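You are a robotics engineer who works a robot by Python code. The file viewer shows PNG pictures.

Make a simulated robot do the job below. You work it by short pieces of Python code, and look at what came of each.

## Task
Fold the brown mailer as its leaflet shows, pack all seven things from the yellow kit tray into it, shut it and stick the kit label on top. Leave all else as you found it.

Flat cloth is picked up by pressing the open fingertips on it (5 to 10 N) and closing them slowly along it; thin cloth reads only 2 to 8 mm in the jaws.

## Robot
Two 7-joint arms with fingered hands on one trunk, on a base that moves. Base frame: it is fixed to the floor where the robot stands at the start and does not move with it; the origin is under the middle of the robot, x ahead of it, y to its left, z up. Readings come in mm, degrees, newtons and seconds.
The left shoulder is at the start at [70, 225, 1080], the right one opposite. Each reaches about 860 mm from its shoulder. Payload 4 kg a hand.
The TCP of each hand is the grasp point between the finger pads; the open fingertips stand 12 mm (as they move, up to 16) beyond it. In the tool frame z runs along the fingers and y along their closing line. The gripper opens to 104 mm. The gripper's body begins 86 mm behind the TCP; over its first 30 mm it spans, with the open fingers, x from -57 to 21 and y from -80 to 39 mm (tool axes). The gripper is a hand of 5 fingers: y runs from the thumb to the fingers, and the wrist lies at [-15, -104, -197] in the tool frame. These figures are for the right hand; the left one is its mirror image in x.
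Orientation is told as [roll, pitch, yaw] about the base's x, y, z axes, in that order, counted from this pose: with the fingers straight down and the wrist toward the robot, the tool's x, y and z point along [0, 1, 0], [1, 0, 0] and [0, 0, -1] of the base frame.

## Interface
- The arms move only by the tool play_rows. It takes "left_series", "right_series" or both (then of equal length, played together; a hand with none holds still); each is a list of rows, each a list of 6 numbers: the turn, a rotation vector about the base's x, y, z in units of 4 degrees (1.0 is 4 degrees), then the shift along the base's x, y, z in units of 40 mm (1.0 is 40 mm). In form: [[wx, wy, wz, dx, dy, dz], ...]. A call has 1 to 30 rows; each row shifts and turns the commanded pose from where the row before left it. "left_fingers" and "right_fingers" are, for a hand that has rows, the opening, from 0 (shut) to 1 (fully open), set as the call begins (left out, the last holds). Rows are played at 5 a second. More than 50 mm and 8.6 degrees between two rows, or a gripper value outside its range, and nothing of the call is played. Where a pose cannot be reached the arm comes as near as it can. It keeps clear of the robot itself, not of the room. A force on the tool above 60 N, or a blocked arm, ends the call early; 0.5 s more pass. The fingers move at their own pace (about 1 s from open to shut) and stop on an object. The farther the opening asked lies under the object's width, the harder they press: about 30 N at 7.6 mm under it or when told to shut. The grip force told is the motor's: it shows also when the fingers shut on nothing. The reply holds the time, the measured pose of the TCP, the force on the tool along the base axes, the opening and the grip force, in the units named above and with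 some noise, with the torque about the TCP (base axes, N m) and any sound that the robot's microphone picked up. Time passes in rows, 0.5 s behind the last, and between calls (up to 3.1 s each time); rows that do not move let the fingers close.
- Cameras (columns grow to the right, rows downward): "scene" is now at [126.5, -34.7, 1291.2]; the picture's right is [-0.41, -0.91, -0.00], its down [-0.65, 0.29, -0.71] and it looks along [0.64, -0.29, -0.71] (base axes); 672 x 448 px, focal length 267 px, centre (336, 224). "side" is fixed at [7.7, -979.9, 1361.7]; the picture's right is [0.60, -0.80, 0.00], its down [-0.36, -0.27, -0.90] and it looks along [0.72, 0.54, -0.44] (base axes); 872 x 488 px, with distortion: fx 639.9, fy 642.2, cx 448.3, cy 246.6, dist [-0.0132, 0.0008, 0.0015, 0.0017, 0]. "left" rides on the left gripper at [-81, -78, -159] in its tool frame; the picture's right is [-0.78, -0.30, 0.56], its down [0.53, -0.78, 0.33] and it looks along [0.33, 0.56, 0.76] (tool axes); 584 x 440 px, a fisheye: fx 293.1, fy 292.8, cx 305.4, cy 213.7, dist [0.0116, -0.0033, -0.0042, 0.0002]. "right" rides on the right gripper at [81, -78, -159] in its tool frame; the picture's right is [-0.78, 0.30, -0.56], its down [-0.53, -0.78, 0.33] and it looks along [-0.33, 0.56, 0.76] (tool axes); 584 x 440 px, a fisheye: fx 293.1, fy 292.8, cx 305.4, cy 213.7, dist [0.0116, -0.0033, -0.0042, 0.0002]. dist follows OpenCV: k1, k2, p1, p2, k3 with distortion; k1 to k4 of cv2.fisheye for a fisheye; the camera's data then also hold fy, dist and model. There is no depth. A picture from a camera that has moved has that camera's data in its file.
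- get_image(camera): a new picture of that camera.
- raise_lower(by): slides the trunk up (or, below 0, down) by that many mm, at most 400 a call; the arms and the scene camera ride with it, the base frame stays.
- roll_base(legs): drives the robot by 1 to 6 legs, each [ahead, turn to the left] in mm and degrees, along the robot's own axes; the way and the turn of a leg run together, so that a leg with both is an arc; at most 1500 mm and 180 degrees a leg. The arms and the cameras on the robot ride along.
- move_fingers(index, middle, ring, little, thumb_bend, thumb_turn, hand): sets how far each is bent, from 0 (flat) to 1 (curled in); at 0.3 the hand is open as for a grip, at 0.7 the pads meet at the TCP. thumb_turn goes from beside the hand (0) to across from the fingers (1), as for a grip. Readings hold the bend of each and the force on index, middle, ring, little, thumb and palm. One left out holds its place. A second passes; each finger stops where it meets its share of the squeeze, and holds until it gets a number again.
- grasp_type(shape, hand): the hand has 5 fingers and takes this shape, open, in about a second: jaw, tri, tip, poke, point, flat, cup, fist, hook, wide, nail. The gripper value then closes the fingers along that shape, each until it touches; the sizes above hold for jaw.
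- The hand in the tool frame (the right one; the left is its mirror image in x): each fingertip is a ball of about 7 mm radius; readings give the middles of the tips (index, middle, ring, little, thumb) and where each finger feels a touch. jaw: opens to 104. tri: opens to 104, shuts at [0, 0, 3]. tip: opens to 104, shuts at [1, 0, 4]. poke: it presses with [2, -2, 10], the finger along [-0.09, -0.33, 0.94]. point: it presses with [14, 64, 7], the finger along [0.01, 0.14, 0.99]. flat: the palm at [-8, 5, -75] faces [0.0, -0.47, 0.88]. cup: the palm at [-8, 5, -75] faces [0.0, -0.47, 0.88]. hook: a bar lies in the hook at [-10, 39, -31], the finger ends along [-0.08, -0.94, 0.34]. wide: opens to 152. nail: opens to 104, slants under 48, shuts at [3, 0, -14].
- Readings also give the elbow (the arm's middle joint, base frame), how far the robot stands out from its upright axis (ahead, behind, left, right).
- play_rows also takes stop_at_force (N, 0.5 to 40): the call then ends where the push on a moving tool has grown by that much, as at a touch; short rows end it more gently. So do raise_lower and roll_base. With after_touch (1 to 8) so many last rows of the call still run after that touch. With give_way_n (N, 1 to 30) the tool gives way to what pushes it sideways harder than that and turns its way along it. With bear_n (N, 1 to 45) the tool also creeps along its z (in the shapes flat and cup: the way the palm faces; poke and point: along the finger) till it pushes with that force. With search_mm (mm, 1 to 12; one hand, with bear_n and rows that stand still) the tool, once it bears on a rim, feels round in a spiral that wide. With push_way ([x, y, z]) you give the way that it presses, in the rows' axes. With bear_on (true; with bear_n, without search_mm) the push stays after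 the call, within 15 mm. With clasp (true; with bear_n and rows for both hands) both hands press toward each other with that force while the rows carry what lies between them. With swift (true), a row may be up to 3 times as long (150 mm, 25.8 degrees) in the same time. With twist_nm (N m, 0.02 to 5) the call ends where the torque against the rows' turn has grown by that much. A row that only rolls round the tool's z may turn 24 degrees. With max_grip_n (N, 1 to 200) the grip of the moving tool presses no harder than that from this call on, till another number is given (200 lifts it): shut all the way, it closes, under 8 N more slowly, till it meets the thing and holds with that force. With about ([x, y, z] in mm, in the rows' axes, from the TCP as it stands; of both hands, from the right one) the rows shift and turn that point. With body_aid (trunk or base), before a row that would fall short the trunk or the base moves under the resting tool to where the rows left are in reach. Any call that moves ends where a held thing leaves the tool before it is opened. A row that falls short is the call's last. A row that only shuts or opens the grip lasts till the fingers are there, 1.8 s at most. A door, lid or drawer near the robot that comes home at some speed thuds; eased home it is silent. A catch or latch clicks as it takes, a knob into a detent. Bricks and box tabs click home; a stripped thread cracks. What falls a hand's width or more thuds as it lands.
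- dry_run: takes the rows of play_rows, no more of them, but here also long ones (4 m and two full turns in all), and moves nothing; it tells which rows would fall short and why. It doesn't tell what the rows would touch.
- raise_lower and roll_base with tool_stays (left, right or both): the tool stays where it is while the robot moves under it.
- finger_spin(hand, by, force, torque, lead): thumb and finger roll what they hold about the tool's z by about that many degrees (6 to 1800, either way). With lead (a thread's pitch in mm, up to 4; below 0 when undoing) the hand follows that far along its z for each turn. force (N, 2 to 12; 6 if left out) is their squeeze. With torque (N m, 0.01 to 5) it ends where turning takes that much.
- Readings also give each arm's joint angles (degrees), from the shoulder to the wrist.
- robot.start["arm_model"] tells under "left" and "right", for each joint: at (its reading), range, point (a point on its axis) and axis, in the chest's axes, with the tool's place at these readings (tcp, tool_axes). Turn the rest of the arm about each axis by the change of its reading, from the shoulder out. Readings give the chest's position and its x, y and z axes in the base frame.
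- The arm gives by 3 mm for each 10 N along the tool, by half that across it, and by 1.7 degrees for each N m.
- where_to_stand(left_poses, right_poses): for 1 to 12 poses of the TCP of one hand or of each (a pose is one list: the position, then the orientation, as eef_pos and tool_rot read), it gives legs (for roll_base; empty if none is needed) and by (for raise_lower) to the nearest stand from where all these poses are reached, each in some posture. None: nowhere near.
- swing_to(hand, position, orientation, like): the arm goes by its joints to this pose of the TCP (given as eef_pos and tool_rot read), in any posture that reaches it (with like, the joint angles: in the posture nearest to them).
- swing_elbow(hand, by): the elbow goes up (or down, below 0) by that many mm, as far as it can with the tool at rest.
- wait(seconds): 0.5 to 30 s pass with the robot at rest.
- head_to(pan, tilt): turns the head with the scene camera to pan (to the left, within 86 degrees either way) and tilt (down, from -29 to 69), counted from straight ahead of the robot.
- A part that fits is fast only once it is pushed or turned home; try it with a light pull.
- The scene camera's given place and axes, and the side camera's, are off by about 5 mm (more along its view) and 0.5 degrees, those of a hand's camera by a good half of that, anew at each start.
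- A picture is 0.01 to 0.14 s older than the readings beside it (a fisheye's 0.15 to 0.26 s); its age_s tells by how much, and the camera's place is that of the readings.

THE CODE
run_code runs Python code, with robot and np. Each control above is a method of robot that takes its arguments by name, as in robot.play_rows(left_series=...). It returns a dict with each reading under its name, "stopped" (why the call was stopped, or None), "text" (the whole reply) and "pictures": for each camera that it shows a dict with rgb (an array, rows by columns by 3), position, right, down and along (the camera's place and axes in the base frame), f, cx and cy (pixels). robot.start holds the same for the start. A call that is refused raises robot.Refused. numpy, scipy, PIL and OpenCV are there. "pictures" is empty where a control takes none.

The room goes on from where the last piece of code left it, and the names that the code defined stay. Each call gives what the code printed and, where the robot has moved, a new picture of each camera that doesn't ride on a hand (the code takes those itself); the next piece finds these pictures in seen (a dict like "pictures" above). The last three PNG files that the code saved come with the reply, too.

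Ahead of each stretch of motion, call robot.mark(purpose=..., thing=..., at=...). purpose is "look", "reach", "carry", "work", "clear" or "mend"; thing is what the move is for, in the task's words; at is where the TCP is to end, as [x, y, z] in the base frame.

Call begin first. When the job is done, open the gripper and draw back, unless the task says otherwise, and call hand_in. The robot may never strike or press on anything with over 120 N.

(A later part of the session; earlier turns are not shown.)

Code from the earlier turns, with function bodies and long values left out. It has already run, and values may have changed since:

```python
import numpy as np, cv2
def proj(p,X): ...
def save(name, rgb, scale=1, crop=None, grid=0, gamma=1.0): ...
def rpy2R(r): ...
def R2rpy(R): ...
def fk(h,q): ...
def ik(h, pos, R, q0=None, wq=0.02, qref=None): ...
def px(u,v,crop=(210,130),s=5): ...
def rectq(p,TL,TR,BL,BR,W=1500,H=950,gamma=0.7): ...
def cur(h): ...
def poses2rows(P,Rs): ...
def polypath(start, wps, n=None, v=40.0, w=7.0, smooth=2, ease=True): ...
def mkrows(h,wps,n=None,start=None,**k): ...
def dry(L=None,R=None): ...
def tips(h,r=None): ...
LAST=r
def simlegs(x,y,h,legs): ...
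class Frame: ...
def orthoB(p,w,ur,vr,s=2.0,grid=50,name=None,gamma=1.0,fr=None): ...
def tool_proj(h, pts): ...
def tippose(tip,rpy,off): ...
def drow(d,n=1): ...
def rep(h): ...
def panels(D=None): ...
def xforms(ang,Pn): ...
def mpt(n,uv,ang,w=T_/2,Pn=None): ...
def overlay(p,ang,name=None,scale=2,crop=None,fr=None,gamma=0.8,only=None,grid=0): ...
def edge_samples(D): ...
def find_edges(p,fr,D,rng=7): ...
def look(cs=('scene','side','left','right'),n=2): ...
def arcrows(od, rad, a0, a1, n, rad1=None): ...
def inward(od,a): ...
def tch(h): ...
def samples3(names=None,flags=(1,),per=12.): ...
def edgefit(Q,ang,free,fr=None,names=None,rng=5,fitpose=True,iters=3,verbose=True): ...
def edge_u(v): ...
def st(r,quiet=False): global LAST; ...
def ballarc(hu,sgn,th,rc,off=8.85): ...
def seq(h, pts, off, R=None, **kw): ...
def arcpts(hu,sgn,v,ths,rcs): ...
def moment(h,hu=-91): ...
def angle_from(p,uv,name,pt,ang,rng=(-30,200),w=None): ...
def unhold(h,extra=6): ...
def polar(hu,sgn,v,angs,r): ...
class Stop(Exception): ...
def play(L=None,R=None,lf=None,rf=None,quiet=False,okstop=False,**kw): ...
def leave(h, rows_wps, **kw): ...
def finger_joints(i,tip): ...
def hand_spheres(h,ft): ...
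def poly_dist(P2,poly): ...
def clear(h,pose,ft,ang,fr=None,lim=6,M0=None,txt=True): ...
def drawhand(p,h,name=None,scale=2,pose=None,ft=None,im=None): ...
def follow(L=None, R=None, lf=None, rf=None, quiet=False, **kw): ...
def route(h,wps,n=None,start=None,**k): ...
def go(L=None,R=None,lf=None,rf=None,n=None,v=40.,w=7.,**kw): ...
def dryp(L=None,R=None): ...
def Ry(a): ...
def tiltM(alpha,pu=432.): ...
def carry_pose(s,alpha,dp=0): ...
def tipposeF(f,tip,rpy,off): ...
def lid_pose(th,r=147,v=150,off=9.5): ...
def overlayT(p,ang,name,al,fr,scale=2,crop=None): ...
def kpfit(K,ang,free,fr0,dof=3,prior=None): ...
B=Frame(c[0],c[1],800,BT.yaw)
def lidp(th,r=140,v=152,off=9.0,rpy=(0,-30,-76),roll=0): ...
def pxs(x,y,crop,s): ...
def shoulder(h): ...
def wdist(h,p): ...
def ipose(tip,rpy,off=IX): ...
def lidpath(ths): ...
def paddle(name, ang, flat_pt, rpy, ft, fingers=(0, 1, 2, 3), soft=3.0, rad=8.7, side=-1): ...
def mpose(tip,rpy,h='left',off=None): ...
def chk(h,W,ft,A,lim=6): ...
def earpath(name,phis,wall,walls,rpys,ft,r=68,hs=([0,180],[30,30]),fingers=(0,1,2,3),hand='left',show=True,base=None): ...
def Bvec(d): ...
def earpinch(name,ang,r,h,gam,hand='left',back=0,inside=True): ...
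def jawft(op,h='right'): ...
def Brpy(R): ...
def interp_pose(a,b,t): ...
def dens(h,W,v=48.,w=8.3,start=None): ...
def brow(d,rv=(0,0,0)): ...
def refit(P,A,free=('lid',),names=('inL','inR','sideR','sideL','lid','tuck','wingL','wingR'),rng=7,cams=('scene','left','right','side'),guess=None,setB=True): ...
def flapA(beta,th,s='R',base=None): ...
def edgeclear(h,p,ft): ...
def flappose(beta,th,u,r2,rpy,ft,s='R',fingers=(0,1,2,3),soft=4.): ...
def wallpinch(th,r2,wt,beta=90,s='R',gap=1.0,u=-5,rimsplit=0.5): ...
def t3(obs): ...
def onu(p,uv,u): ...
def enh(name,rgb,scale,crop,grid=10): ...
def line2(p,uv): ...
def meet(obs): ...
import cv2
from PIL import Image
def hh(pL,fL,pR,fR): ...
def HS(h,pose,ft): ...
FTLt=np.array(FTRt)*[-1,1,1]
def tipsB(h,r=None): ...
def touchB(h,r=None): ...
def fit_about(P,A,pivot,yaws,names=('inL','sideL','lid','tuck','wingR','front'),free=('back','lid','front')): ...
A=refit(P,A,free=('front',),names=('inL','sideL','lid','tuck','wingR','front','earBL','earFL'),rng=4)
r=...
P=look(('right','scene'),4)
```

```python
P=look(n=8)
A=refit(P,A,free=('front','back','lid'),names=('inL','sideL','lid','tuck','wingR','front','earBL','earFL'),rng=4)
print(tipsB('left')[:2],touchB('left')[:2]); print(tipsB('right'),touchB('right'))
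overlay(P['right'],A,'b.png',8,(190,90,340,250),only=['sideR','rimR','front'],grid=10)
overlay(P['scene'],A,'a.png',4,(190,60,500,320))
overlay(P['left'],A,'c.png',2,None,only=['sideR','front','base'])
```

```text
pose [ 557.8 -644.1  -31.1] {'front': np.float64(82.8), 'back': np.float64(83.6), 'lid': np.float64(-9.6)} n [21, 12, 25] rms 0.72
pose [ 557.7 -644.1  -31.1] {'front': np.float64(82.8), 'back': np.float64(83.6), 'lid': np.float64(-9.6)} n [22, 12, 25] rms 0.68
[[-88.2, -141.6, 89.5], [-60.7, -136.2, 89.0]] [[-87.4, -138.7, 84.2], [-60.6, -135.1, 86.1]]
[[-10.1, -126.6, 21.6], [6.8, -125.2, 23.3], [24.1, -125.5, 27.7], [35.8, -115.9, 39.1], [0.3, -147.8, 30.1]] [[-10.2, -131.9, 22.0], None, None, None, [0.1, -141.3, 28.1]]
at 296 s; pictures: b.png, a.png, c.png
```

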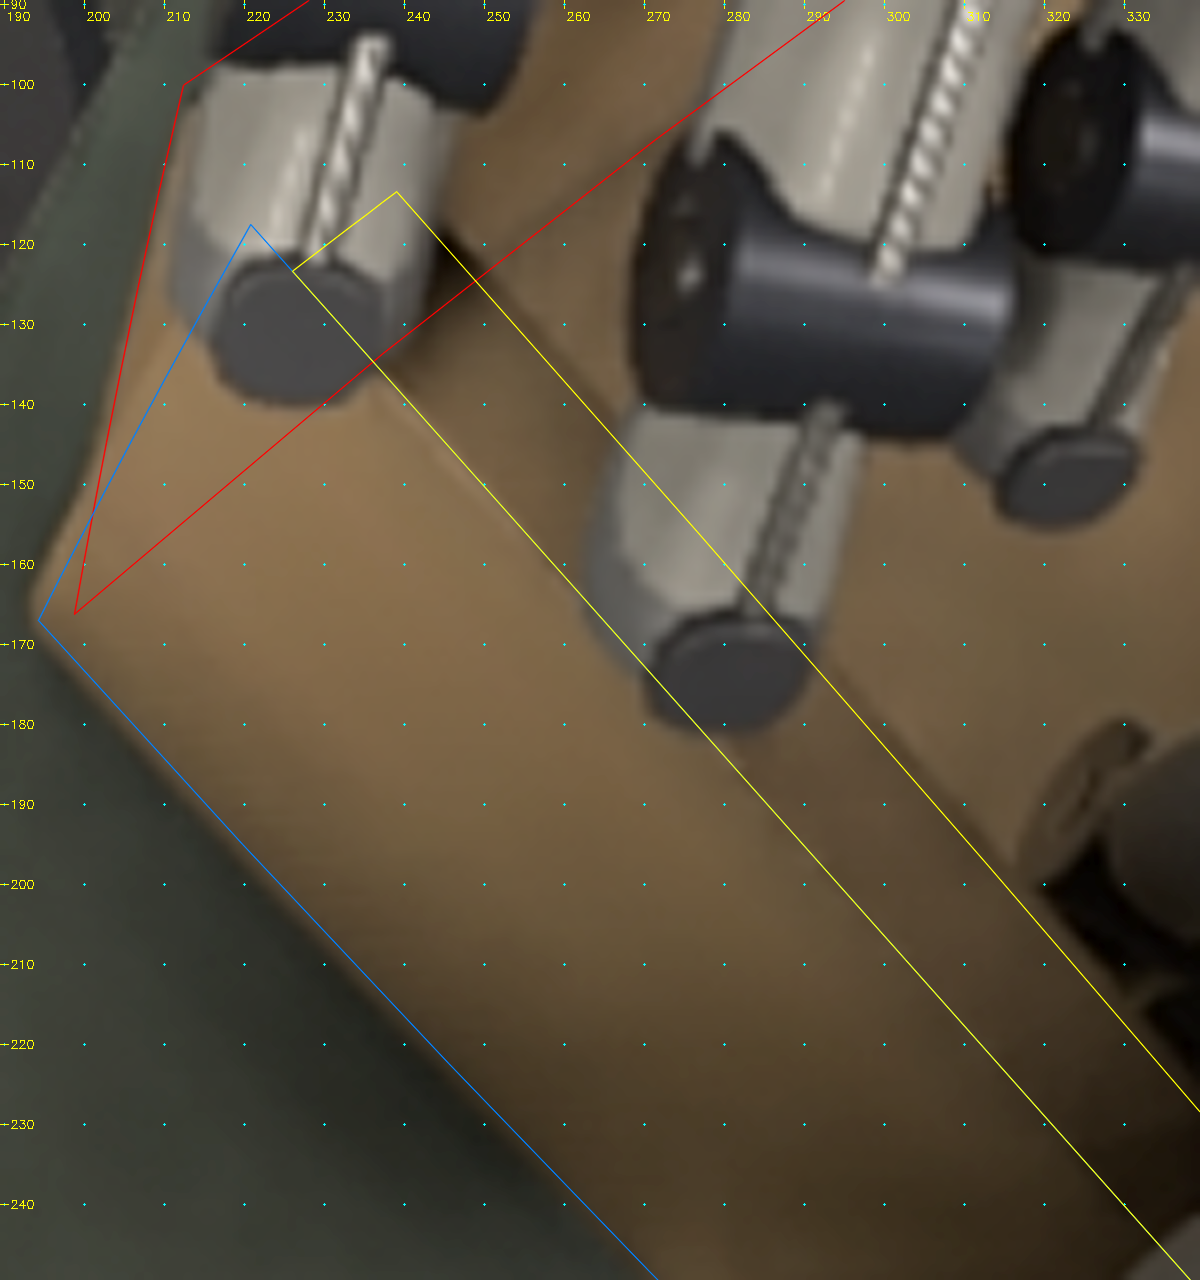

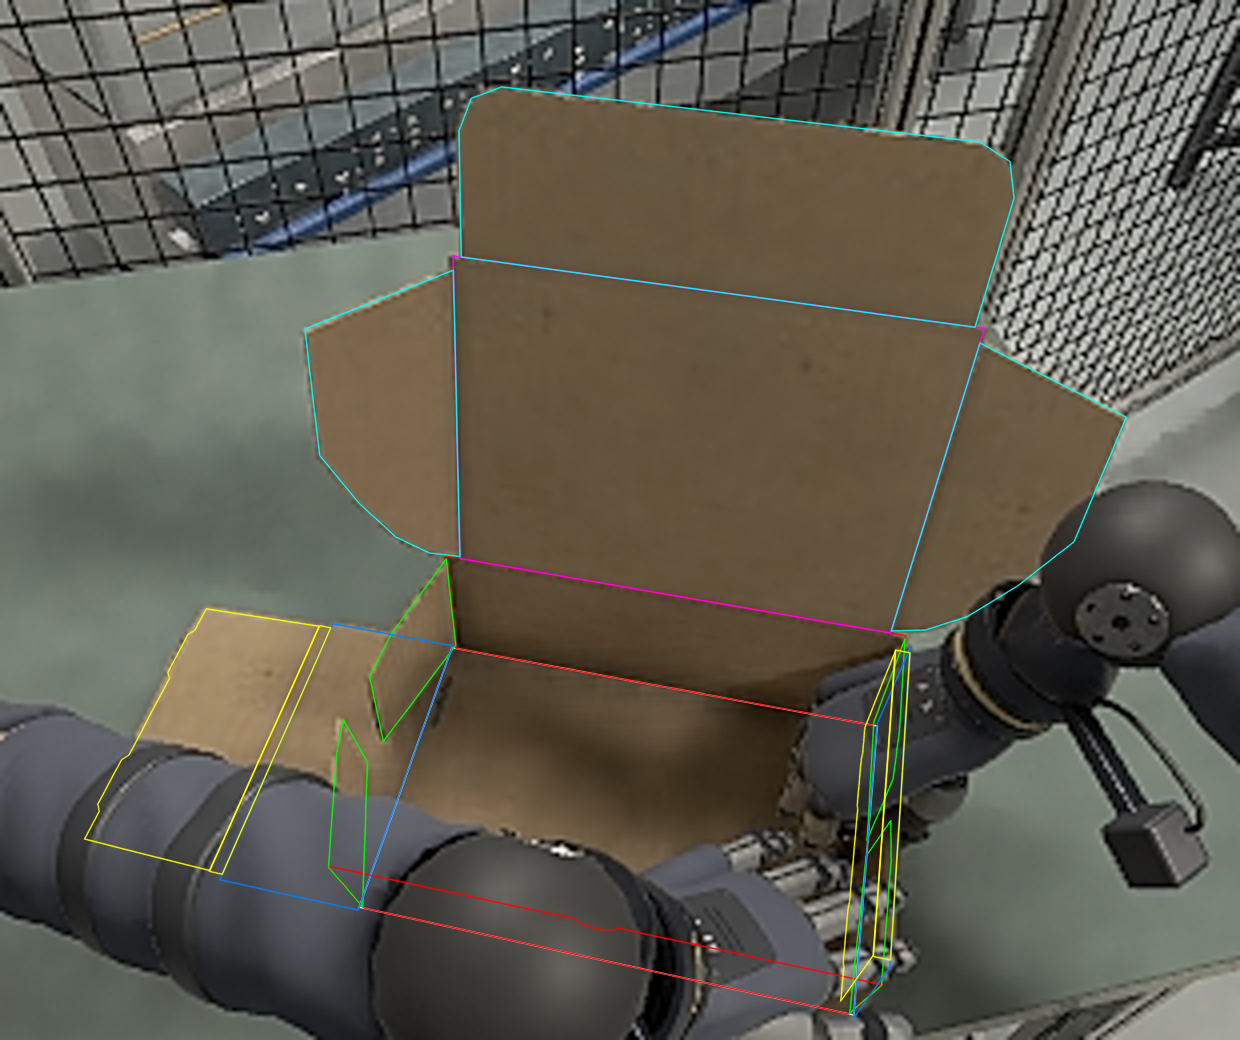

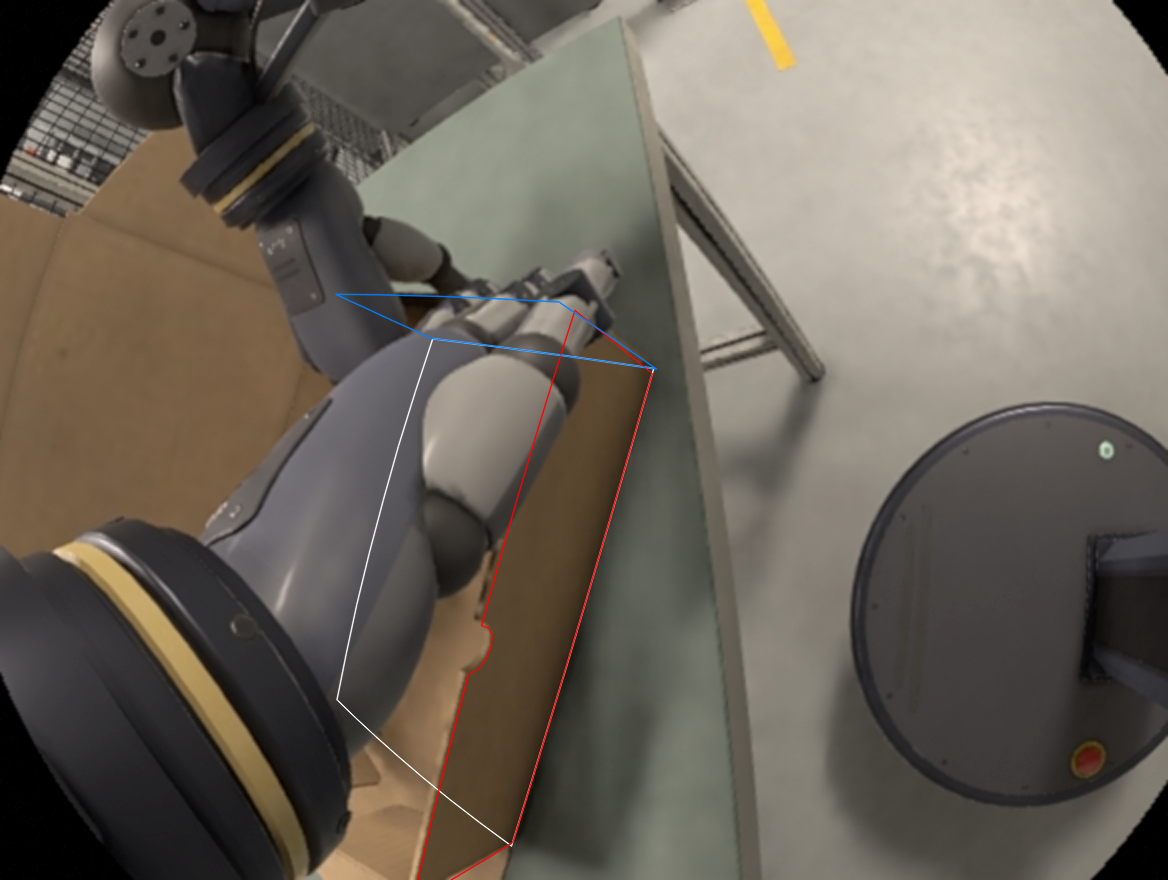

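```python
r=st(robot.play_rows(right_series=[brow((0,0,0),(0,0,-3))]*2+[brow((0,0,-2.2),(0,0,-1.5))]*4+[[0]*6]*2,right_fingers=0.0,max_grip_n=30,left_series=[[0]*6]*2+[brow((-0.3,0.8,-2))]*4+[[0]*6]*2))
print(tipsB('left')[:2],touchB('left')[:2]); print(tipsB('right'),touchB('right'))
P=look(('right',),6); overlay(P['right'],A,'b.png',8,(190,130,340,290),only=['sideR','rimR','front'],grid=10)
```

```text
t 297.8
   L [-149.1, -60.3, 73.1] [0.4, 6.1, -45.5] F [0.7, -0.5, 33.3] open 0.0 ff [2.9, 29.7, 0.0, 0.0, 0.1, 0.0]
   R [-3.0, -141.6, 30.0] [-1.6, 14.2, 91.4] F [-0.6, -0.6, 15.6] open 10.5 ff [13.3, 7.5, 5.4, 0.0, 27.3, 0.0]
[[-87.5, -140.4, 89.6], [-60.7, -135.2, 89.9]] [[-88.1, -137.8, 85.8], [-61.3, -135.2, 86.6]]
[[-9.1, -127.3, 22.5], [7.2, -125.7, 24.1], [25.0, -125.8, 27.8], [39.1, -124.5, 39.7], [-1.6, -145.3, 29.0]] [[-8.3, -130.1, 22.6], [8.8, -131.2, 24.5], [25.7, -131.5, 27.8], None, [-2.4, -140.9, 29.1]]
at 298 s; pictures: scene, side, b.png
```

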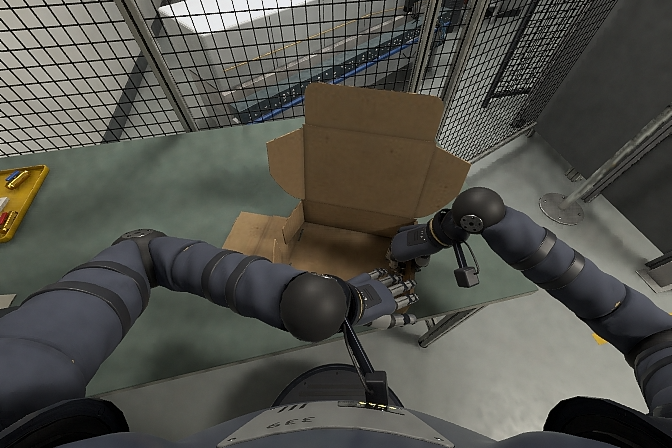

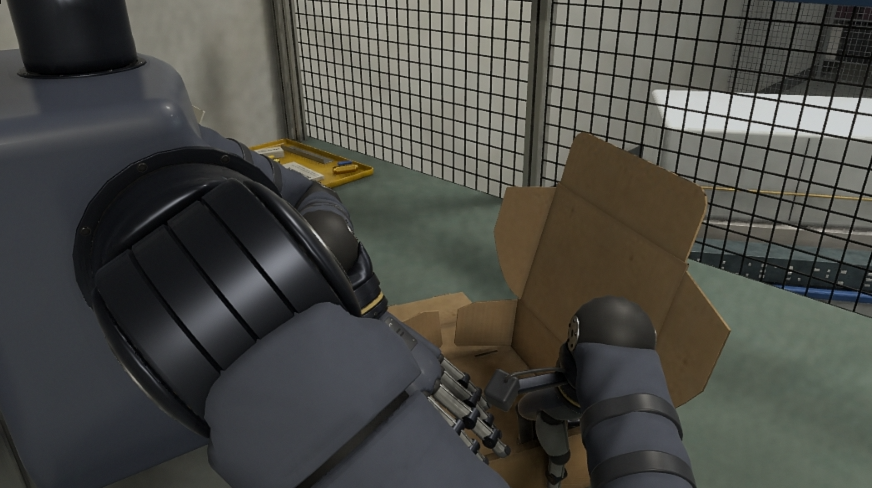

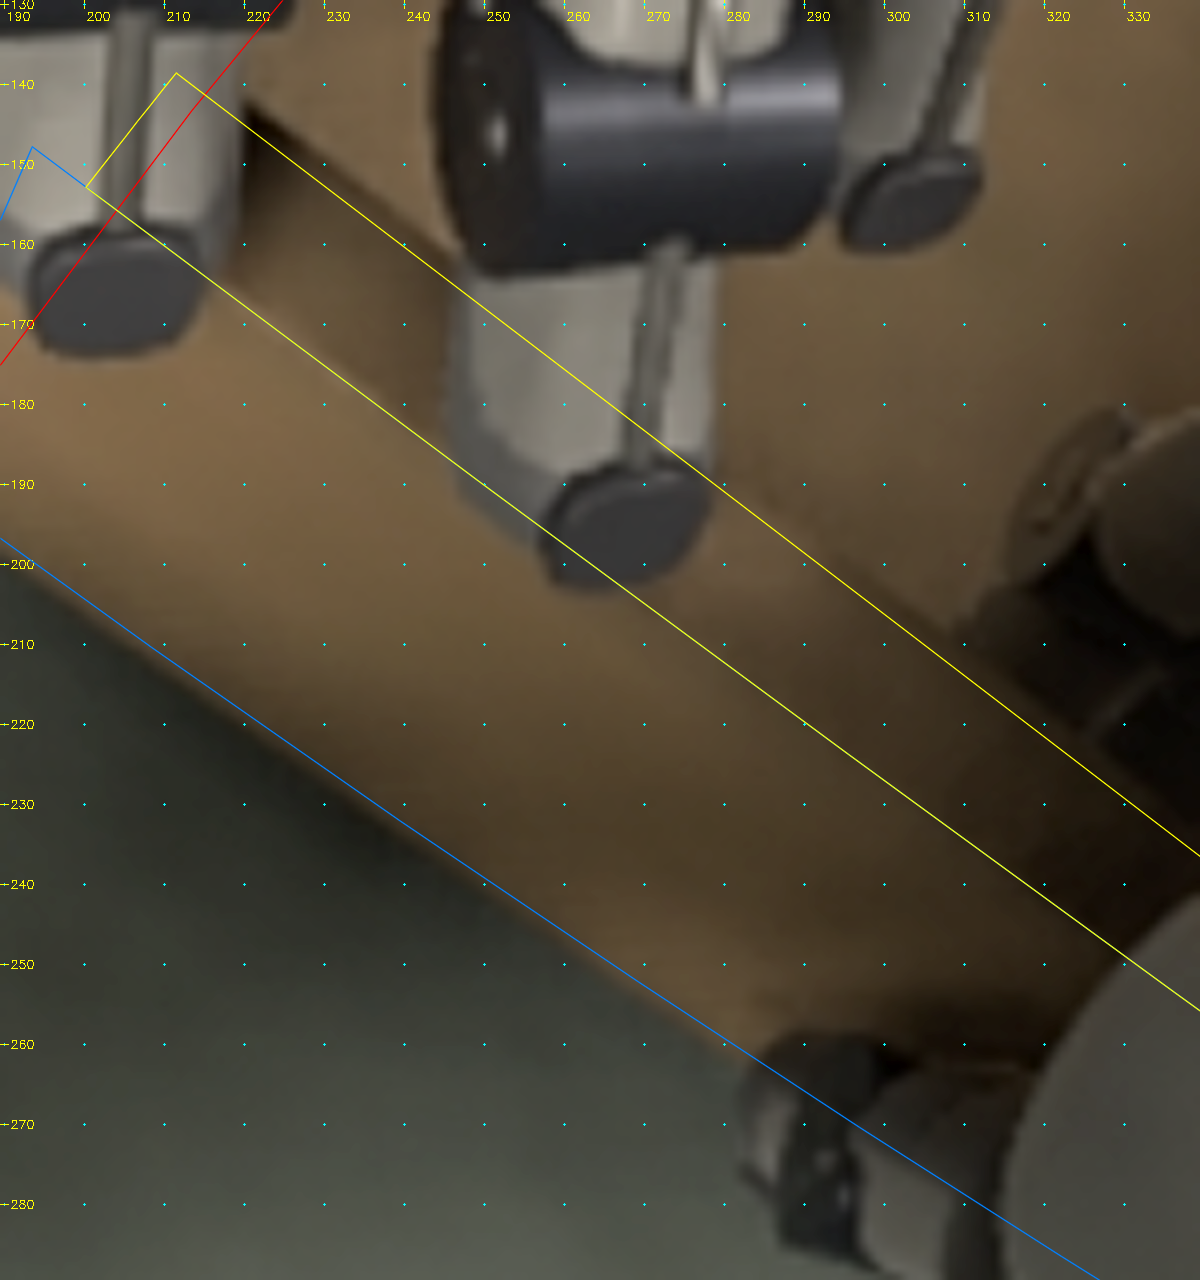

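```python
robot.mark(purpose='look',thing='tabs of the right inner wall of the mailer',at=[float(x) for x in B.w([-130,-20,125])])
r=st(robot.play_rows(left_series=[brow((1.7,-2.4,14))]*3+[brow((2,-2,14)),brow((0,6,12))])); print(tipsB('left')[:2],touchB('left')[:2])
P=look(n=6)
overlay(P['right'],A,'b.png',7,(150,110,340,280),only=['sideR','rimR','front'],grid=10)
save('left.png',P['left']['rgb'],6,crop=(230,110,380,260),gamma=0.7)
def camview(h,pose,pts):
    p=dict(P[h]); T=pose[1]@rpy2R(LAST[h+'_tool_rot']).T
    p['position']=pose[0]+T@(np.array(p['position'])-np.array(LAST[h+'_eef_pos']))
    for k in ('right','down','along'): p[k]=T@np.array(p[k])
    return B.l(p['position']).round(0),[np.round(proj(p,B.w(q))).ravel().tolist() for q in pts]
tabs=[(-48,-130,3),(55,-130,3)]
for tc,rp in [((-20,70,70),(0,-20,-60)),((0,60,60),(0,-25,-75)),((-30,20,60),(0,-10,-20)),((-20,40,50),(0,-15,-40))]:
    q=B.pose(list(tc),list(rp)); print(tc,rp,camview('left',q,tabs),wdist('left',q),hh(q,FTLt,cur('right'),np.array(LAST['right_fingertips'])),clear('left',q,FTLt,A,lim=8))
```

```text
t 300.1
   L [-144.3, -56.1, 123.6] [0.0, 14.1, -45.4] F [-0.6, 1.2, 0.3] open 0.0 ff [0.0, 0.1, 0.0, 0.0, 0.0, 0.0]
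   R [-0.1, -141.8, 28.5] [-1.4, 14.1, 91.4] F [-3.0, -1.4, 15.1] open 10.3 ff [12.8, 7.6, 4.3, 0.1, 26.1, 0.0]
[[-83.4, -134.3, 123.4], [-61.7, -125.9, 116.5]] []
(-20, 70, 70) (0, -20, -60) (array([-152.,  145.,  194.]), [[418.0, 133.0], [347.0, 156.0]]) 347.0 (73.3, np.str_('index'), np.str_('palm')) 
(0, 60, 60) (0, -25, -75) (array([-111.,  176.,  173.]), [[398.0, 148.0], [329.0, 184.0]]) 412.0 (59.9, np.str_('middle'), np.str_('palm')) 
(-30, 20, 60) (0, -10, -20) (array([-157.,  -16.,  205.]), [[486.0, 160.0], [403.0, 124.0]]) 294.0 (43.7, np.str_('thumb'), np.str_('palm')) 
(-20, 40, 50) (0, -15, -40) (array([-161.,   58.,  185.]), [[455.0, 126.0], [371.0, 128.0]]) 316.0 (55.2, np.str_('index'), np.str_('palm'))
at 300 s; pictures: scene, side, b.png, left.png
```

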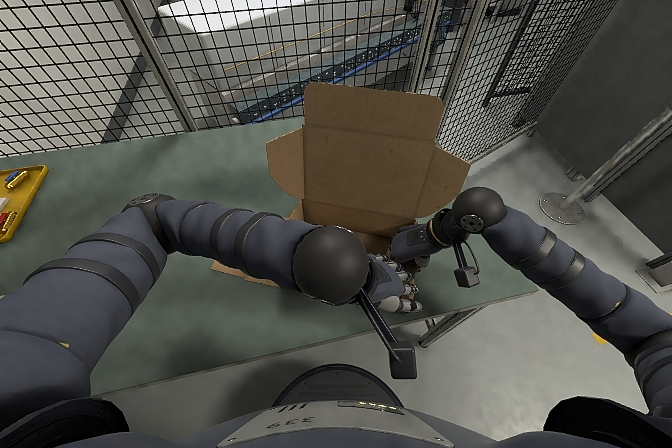

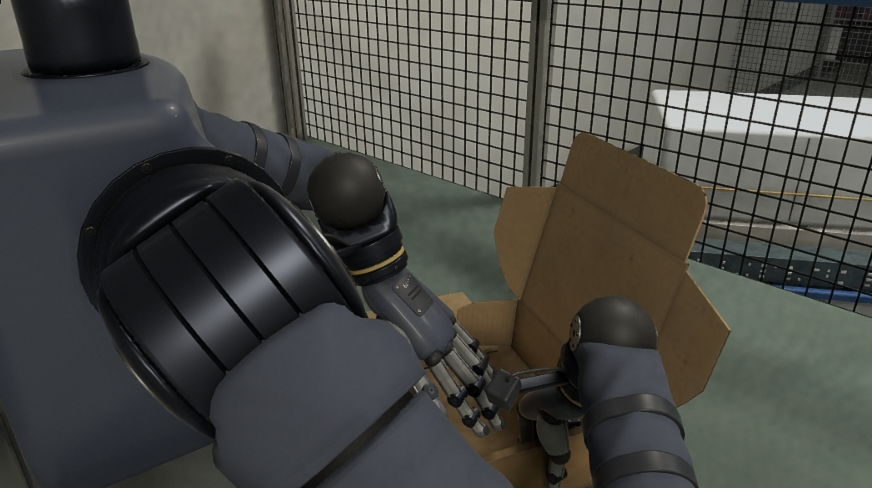

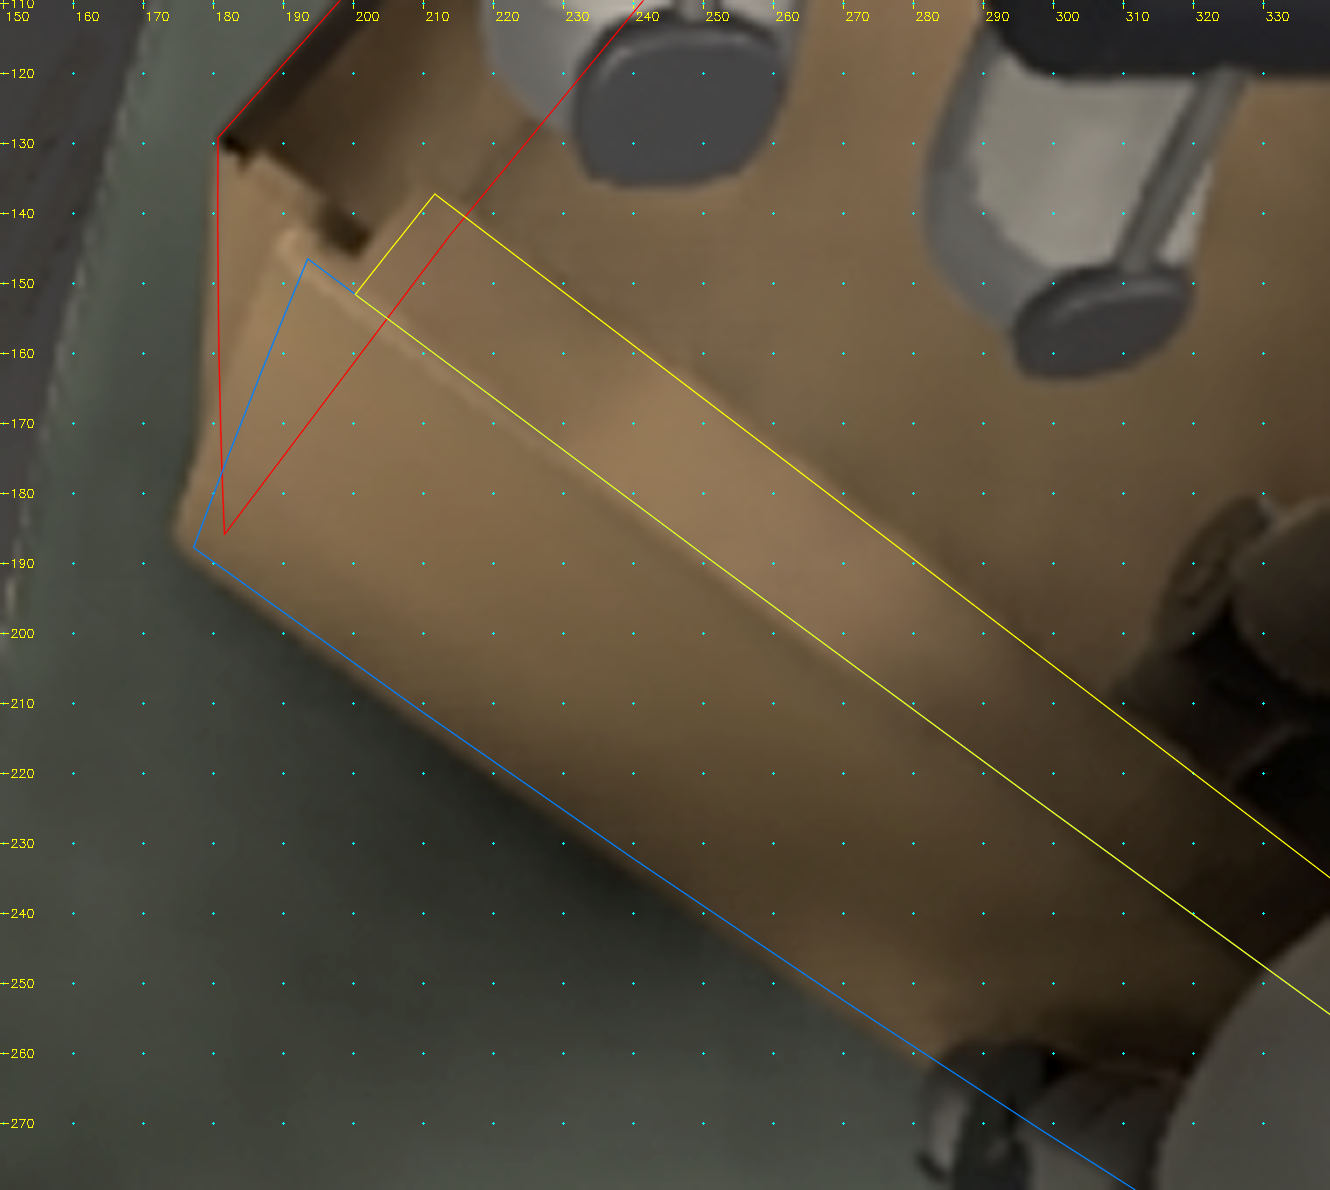

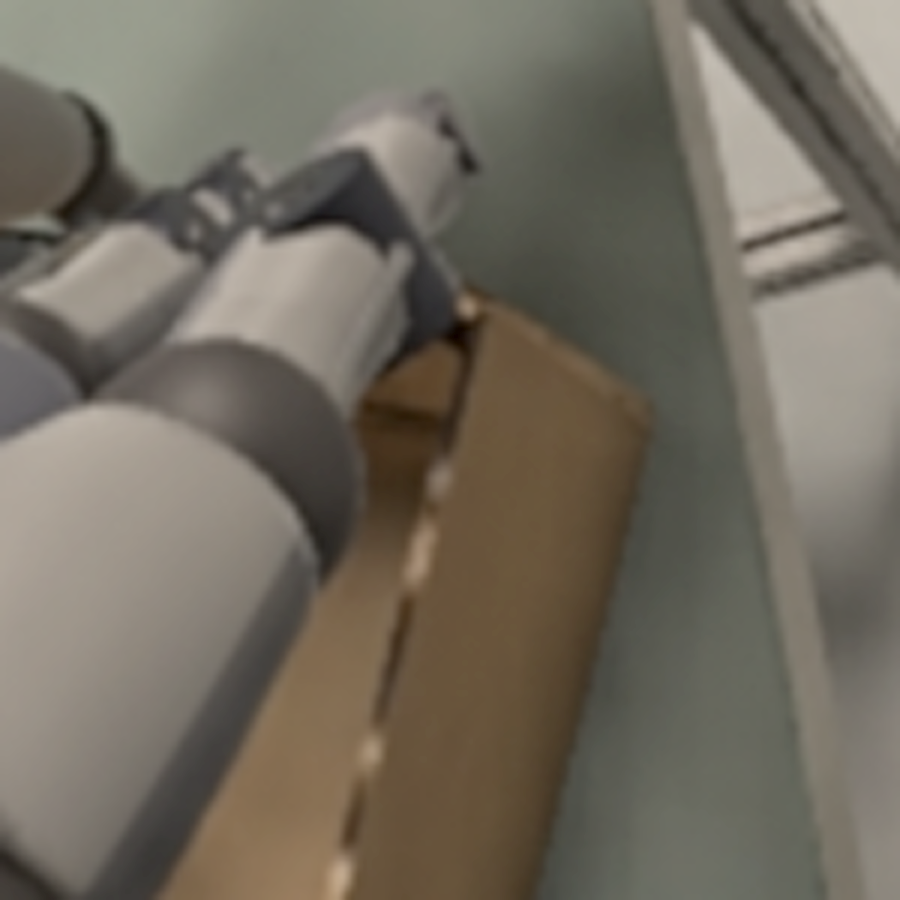

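```python
q=B.pose([5,50,40],[0,-14,-68])
print(camview('left',q,tabs),wdist('left',q),hh(q,FTLt,cur('right'),np.array(LAST['right_fingertips'])),clear('left',q,FTLt,A,lim=10))
W=dens('left',route('left',[B.pose([-90,10,100],[0,-2,-60]),q]))
for p in W: print(wdist('left',p),hh(p,FTLt,cur('right'),np.array(LAST['right_fingertips'])),clear('left',p,FTLt,A,lim=8))
d=dryp(L=W); print(d)
if 'every row' in d:
    robot.mark(purpose='look',thing='tabs of the right inner wall of the mailer',at=[float(x) for x in q[0]])
    follow(L=W); P=look(('left',),16)
    save('left.png',P['left']['rgb'],2,gamma=0.7); save('b.png',P['left']['rgb'],7,crop=(290,40,460,180),gamma=0.55)
```

```text
(array([-110.,  130.,  177.]), [[397.0, 109.0], [318.0, 144.0]]) 397.0 (44.6, np.str_('index'), np.str_('ring')) 
280.0 (18.4, np.str_('ring'), np.str_('palm')) 
272.0 (15.3, np.str_('ring'), np.str_('palm')) 
272.0 (14.5, np.str_('middle'), np.str_('palm')) 
279.0 (18.1, np.str_('middle'), np.str_('palm')) 
307.0 (16.6, np.str_('middle'), np.str_('palm')) 
341.0 (24.0, np.str_('middle'), np.str_('palm')) 
378.0 (36.4, np.str_('index'), np.str_('palm')) 
397.0 (44.6, np.str_('index'), np.str_('ring')) 
every row is in reach
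t 302.2
   L [4.9, 50.3, 40.4] [-0.2, -13.9, -67.9] F [0.1, 0.1, -0.2] open 0.0 ff [0.0, 0.0, 0.0, 0.0, 0.1, 0.0]
   R [0.1, -141.7, 28.4] [-1.4, 14.1, 91.4] F [-1.6, -0.4, 16.4] open 10.4 ff [13.2, 7.7, 4.1, 0.0, 25.7, 0.0]
at 302 s; pictures: scene, side, left.png, b.png
```

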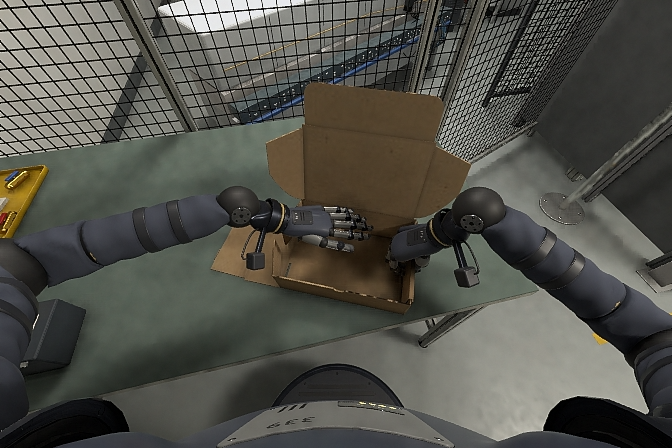

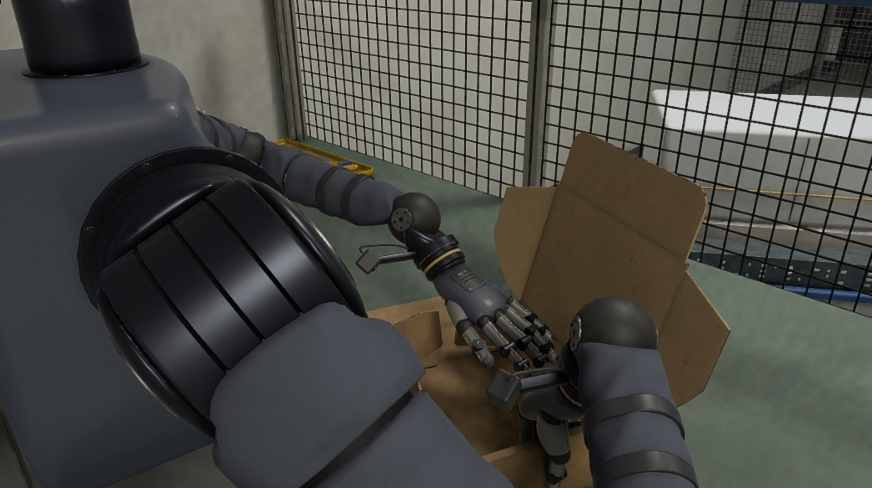

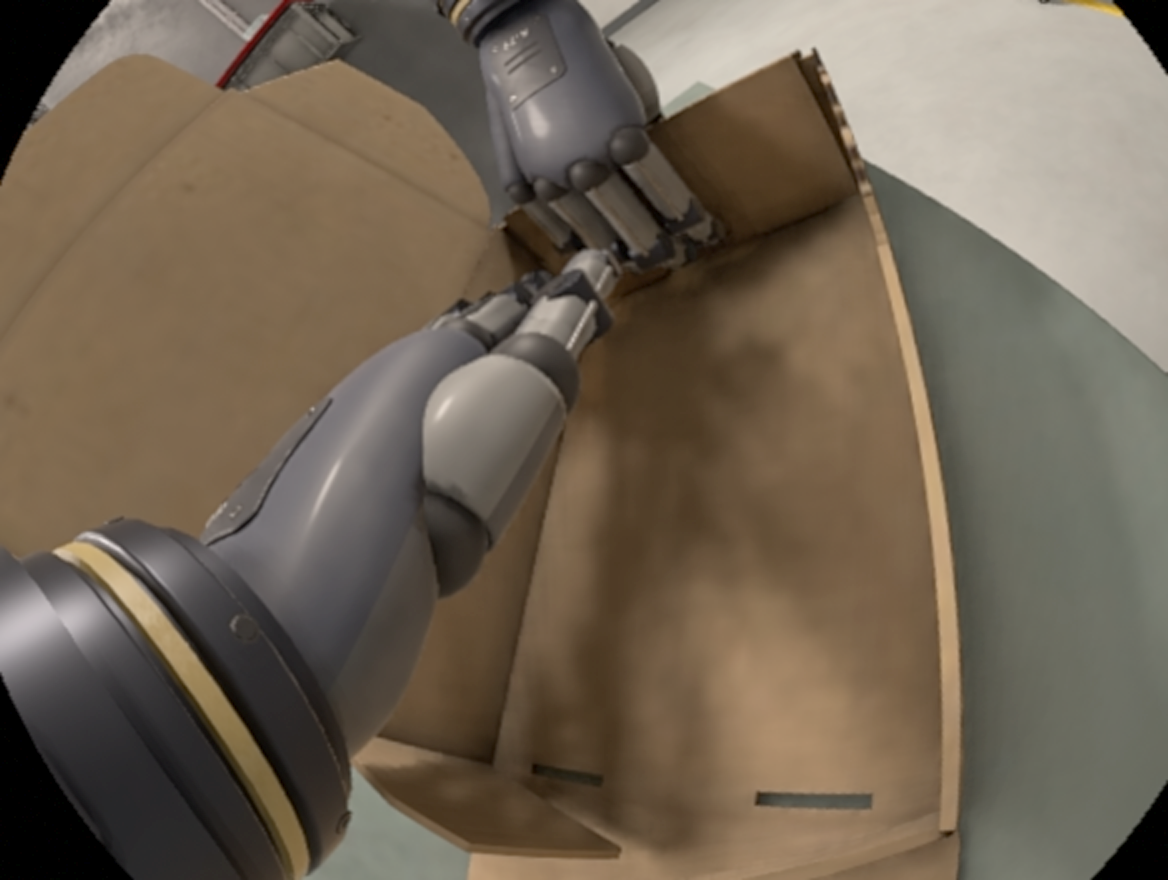

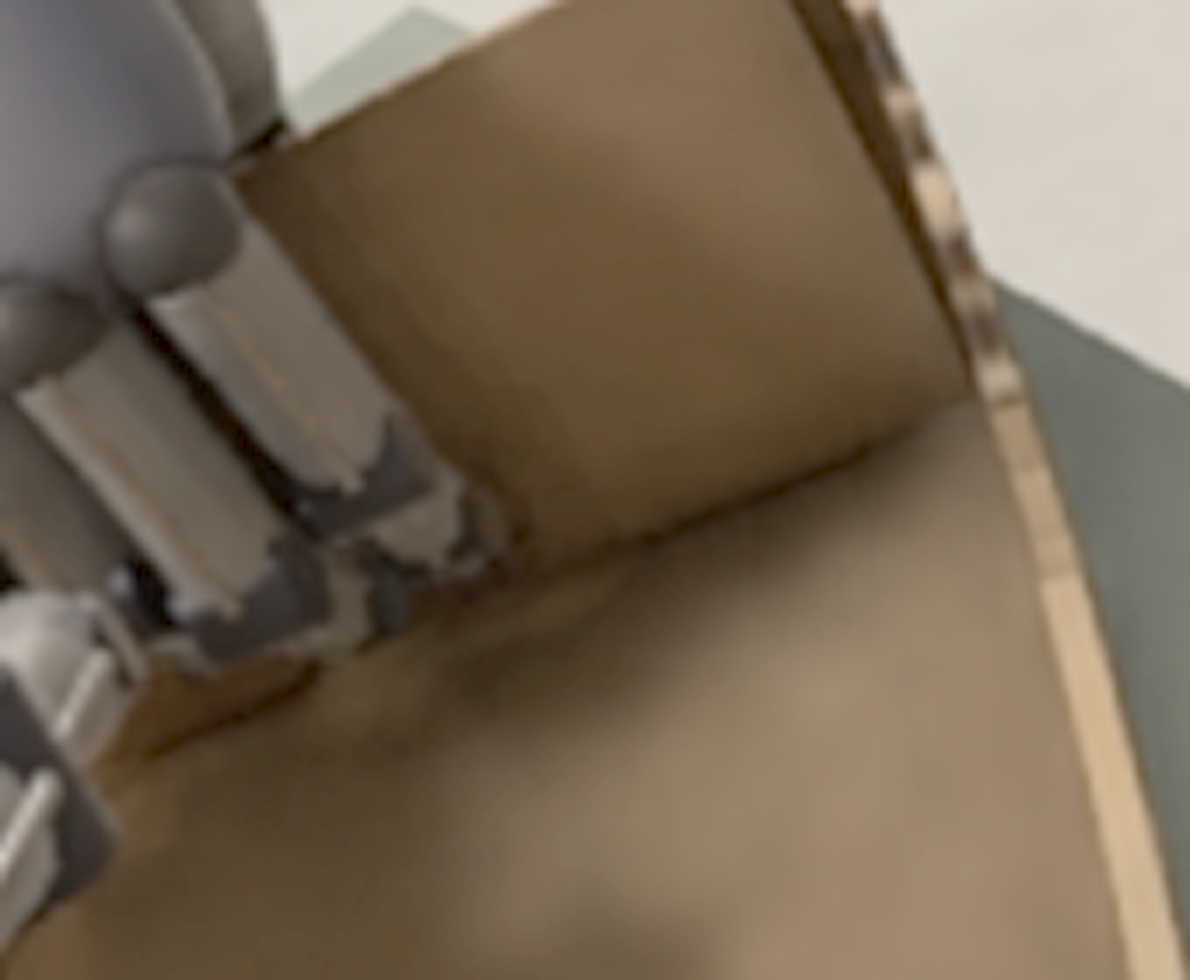

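```python
P=look(('left',),30)
im=P['left']['rgb'].astype(np.float32)
c=im[85:160,300:440]; g=c.sum(2)
hp=g/cv2.GaussianBlur(g,(0,0),5)
big=cv2.resize(np.clip((hp-0.75)/0.45,0,1),None,fx=9,fy=9,interpolation=cv2.INTER_CUBIC)
Image.fromarray((np.clip(big,0,1)*255).astype(np.uint8)).save('a.png')
A.update(rimR=90,inR=90)
overlay(P['left'],A,'b.png',9,(300,85,440,160),only=['inR','base'],gamma=0.55)
for nm,(v,w) in {'slot in':(-129.3,2.7),'slot out':(-133.7,2.7)}.items():
    print(nm,[np.round(proj(P['left'],B.w((u,v,w))),1).ravel().tolist() for u in (-66,-31,31,66)])
overlay(P['left'],A,'c.png',8,(360,380,490,430),only=['base'],gamma=0.8,grid=10)
```

```text
slot in [[413.6, 105.6], [383.9, 117.6], [335.7, 138.1], [311.6, 148.9]]
slot out [[413.1, 103.2], [383.7, 115.2], [336.0, 135.6], [312.1, 146.4]]
at 302 s; pictures: a.png, b.png, c.png
```

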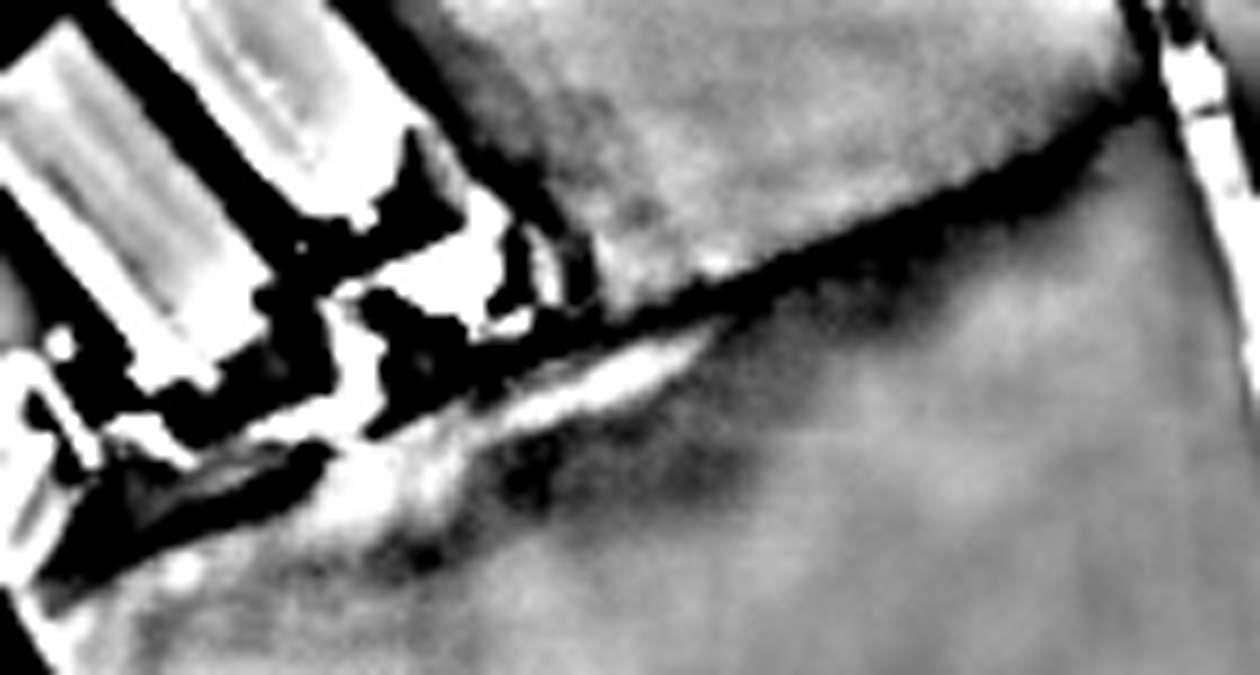

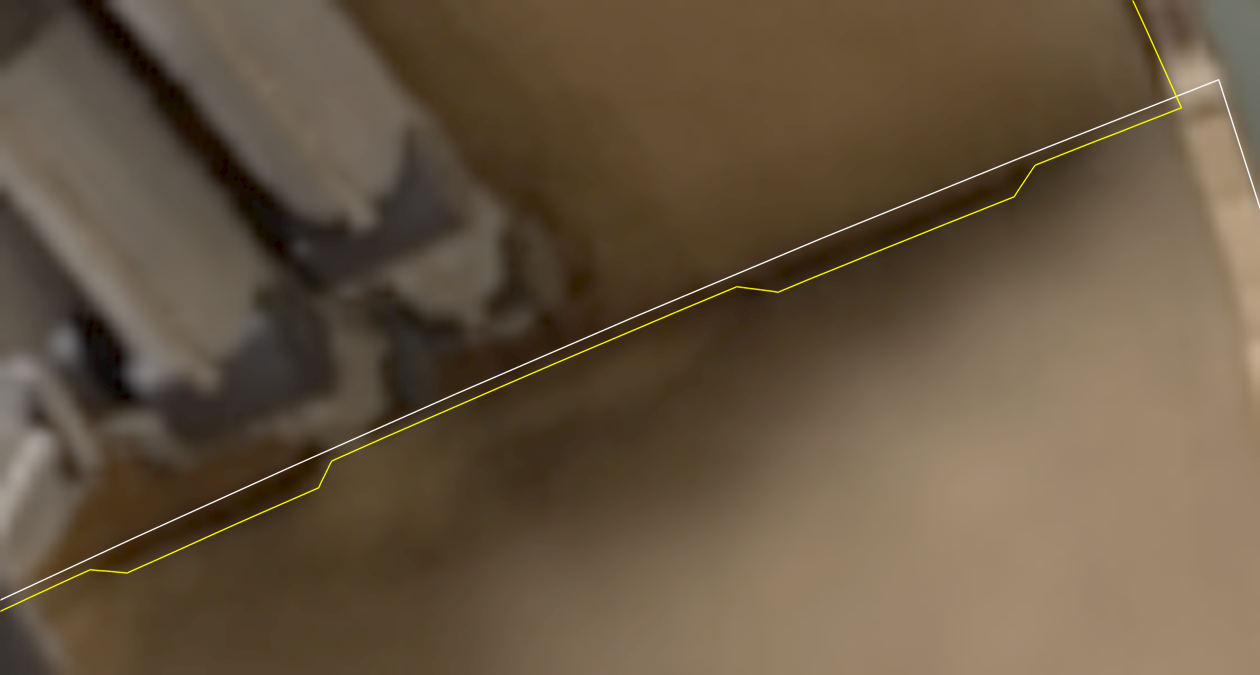

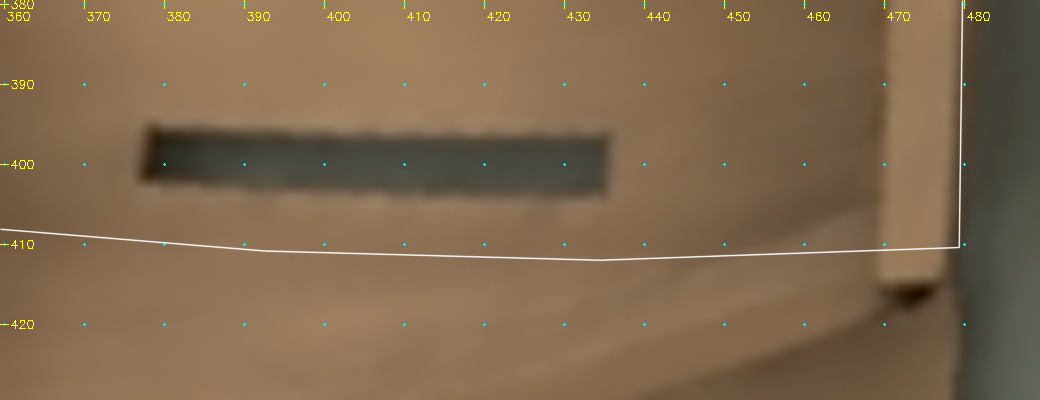

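```python
def rect_plane(p,v,ur=(-92,75),wr=(-8,18),s=8):
    U,Wv=np.meshgrid(np.arange(ur[1],ur[0],-1/s),np.arange(wr[1],wr[0],-1/(s*2)))
    X=np.stack([U,np.full_like(U,v),Wv],-1).reshape(-1,3)@B.R.T+B.o
    q=np.asarray(proj(p,X)).reshape(U.shape+(2,)).astype(np.float32)
    return cv2.remap(p['rgb'].astype(np.float32),q[...,0],q[...,1],cv2.INTER_CUBIC),U,Wv
im,U,Wv=rect_plane(P['left'],-130)
g=im.sum(2); rat=(im[...,0]+1)/(im[...,1]+1)
def nrm(a,lo,hi): return (np.clip((a-lo)/(hi-lo),0,1)*255).astype(np.uint8)
o1=nrm(g,90,300); o2=nrm(cv2.GaussianBlur(rat,(0,0),sigmaX=10,sigmaY=2),1.18,1.55)
out=np.vstack([o1,o2]); out=cv2.cvtColor(out,cv2.COLOR_GRAY2RGB)
for k in (0,1):
    for w in (0,2.7,5,10,15):
        y=int((18-w)*16)+k*o1.shape[0]; out[y,:30]=(255,0,0); out[y,-30:]=(255,0,0); cv2.putText(out,str(w),(32,y+4),0,0.45,(255,255,0))
Image.fromarray(out).save('a.png')
for u0,u1 in ((-84,-72),(-60,-38),(-26,-18),(36,58)):
    m=(U[0]>u0)&(U[0]<u1); print(u0,u1); print(' g',np.round(g[::16,m].mean(1)).astype(int).tolist()); print(' r',np.round(rat[::16,m].mean(1),2).tolist())
print(Wv[::16,0])
```

```text
-84 -72
 g [99, 96, 93, 90, 86, 83, 79, 76, 73, 70, 67, 64, 68, 77, 84, 91, 97, 103, 107, 114, 121, 129, 136, 142, 148, 154]
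 r [1.4700000286102295, 1.4800000190734863, 1.4900000095367432, 1.5, 1.5, 1.5199999809265137, 1.5299999713897705, 1.5399999618530273, 1.5399999618530273, 1.5399999618530273, 1.5299999713897705, 1.5, 1.4600000381469727, 1.3899999856948853, 1.350000023841858, 1.3300000429153442, 1.3300000429153442, 1.3200000524520874, 1.3200000524520874, 1.3200000524520874, 1.3200000524520874, 1.309999942779541, 1.3200000524520874, 1.3200000524520874, 1.3200000524520874, 1.309999942779541]
-60 -38
 g [81, 78, 75, 73, 70, 69, 67, 64, 61, 57, 53, 48, 39, 27, 18, 21, 31, 38, 42, 45, 50, 54, 59, 65, 71, 78]
 r [1.590000033378601, 1.590000033378601, 1.590000033378601, 1.590000033378601, 1.590000033378601, 1.590000033378601, 1.590000033378601, 1.590000033378601, 1.6100000143051147, 1.6200000047683716, 1.6299999952316284, 1.6399999856948853, 1.7000000476837158, 1.840000033378601, 2.049999952316284, 1.8799999952316284, 1.6200000047683716, 1.5399999618530273, 1.5299999713897705, 1.5199999809265137, 1.5, 1.4900000095367432, 1.4700000286102295, 1.440000057220459, 1.4299999475479126, 1.409999966621399]
-26 -18
 g [56, 58, 57, 55, 54, 54, 53, 50, 48, 45, 40, 34, 29, 27, 29, 33, 37, 41, 43, 43, 43, 43, 44, 47, 50, 53]
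 r [1.649999976158142, 1.649999976158142, 1.649999976158142, 1.659999966621399, 1.649999976158142, 1.659999966621399, 1.7000000476837158, 1.7000000476837158, 1.7100000381469727, 1.7400000095367432, 1.75, 1.8600000143051147, 1.9299999475479126, 1.8899999856948853, 1.850000023841858, 1.7599999904632568, 1.690000057220459, 1.659999966621399, 1.6299999952316284, 1.6200000047683716, 1.600000023841858, 1.5800000429153442, 1.5499999523162842, 1.5399999618530273, 1.5299999713897705, 1.5099999904632568]
36 58
 g [51, 47, 45, 45, 45, 43, 41, 40, 40, 40, 37, 32, 26, 20, 20, 27, 36, 44, 49, 53, 55, 55, 55, 55, 55, 54]
 r [1.4500000476837158, 1.5, 1.5299999713897705, 1.5700000524520874, 1.6100000143051147, 1.690000057220459, 1.7899999618530273, 1.840000033378601, 1.8600000143051147, 1.8600000143051147, 1.8799999952316284, 1.9500000476837158, 2.059999942779541, 2.190000057220459, 2.1700000762939453, 1.850000023841858, 1.6699999570846558, 1.5800000429153442, 1.5299999713897705, 1.5099999904632568, 1.5199999809265137, 1.5299999713897705, 1.5299999713897705, 1.5199999809265137, 1.5199999809265137, 1.5299999713897705]
[18. 17. 16. 15. 14. 13. 12. 11. 10.  9.  8.  7.  6.  5.  4.  3.  2.  1.
  0. -1. -2. -3. -4. -5. -6. -7.]
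at 302 s; pictures: a.png
```

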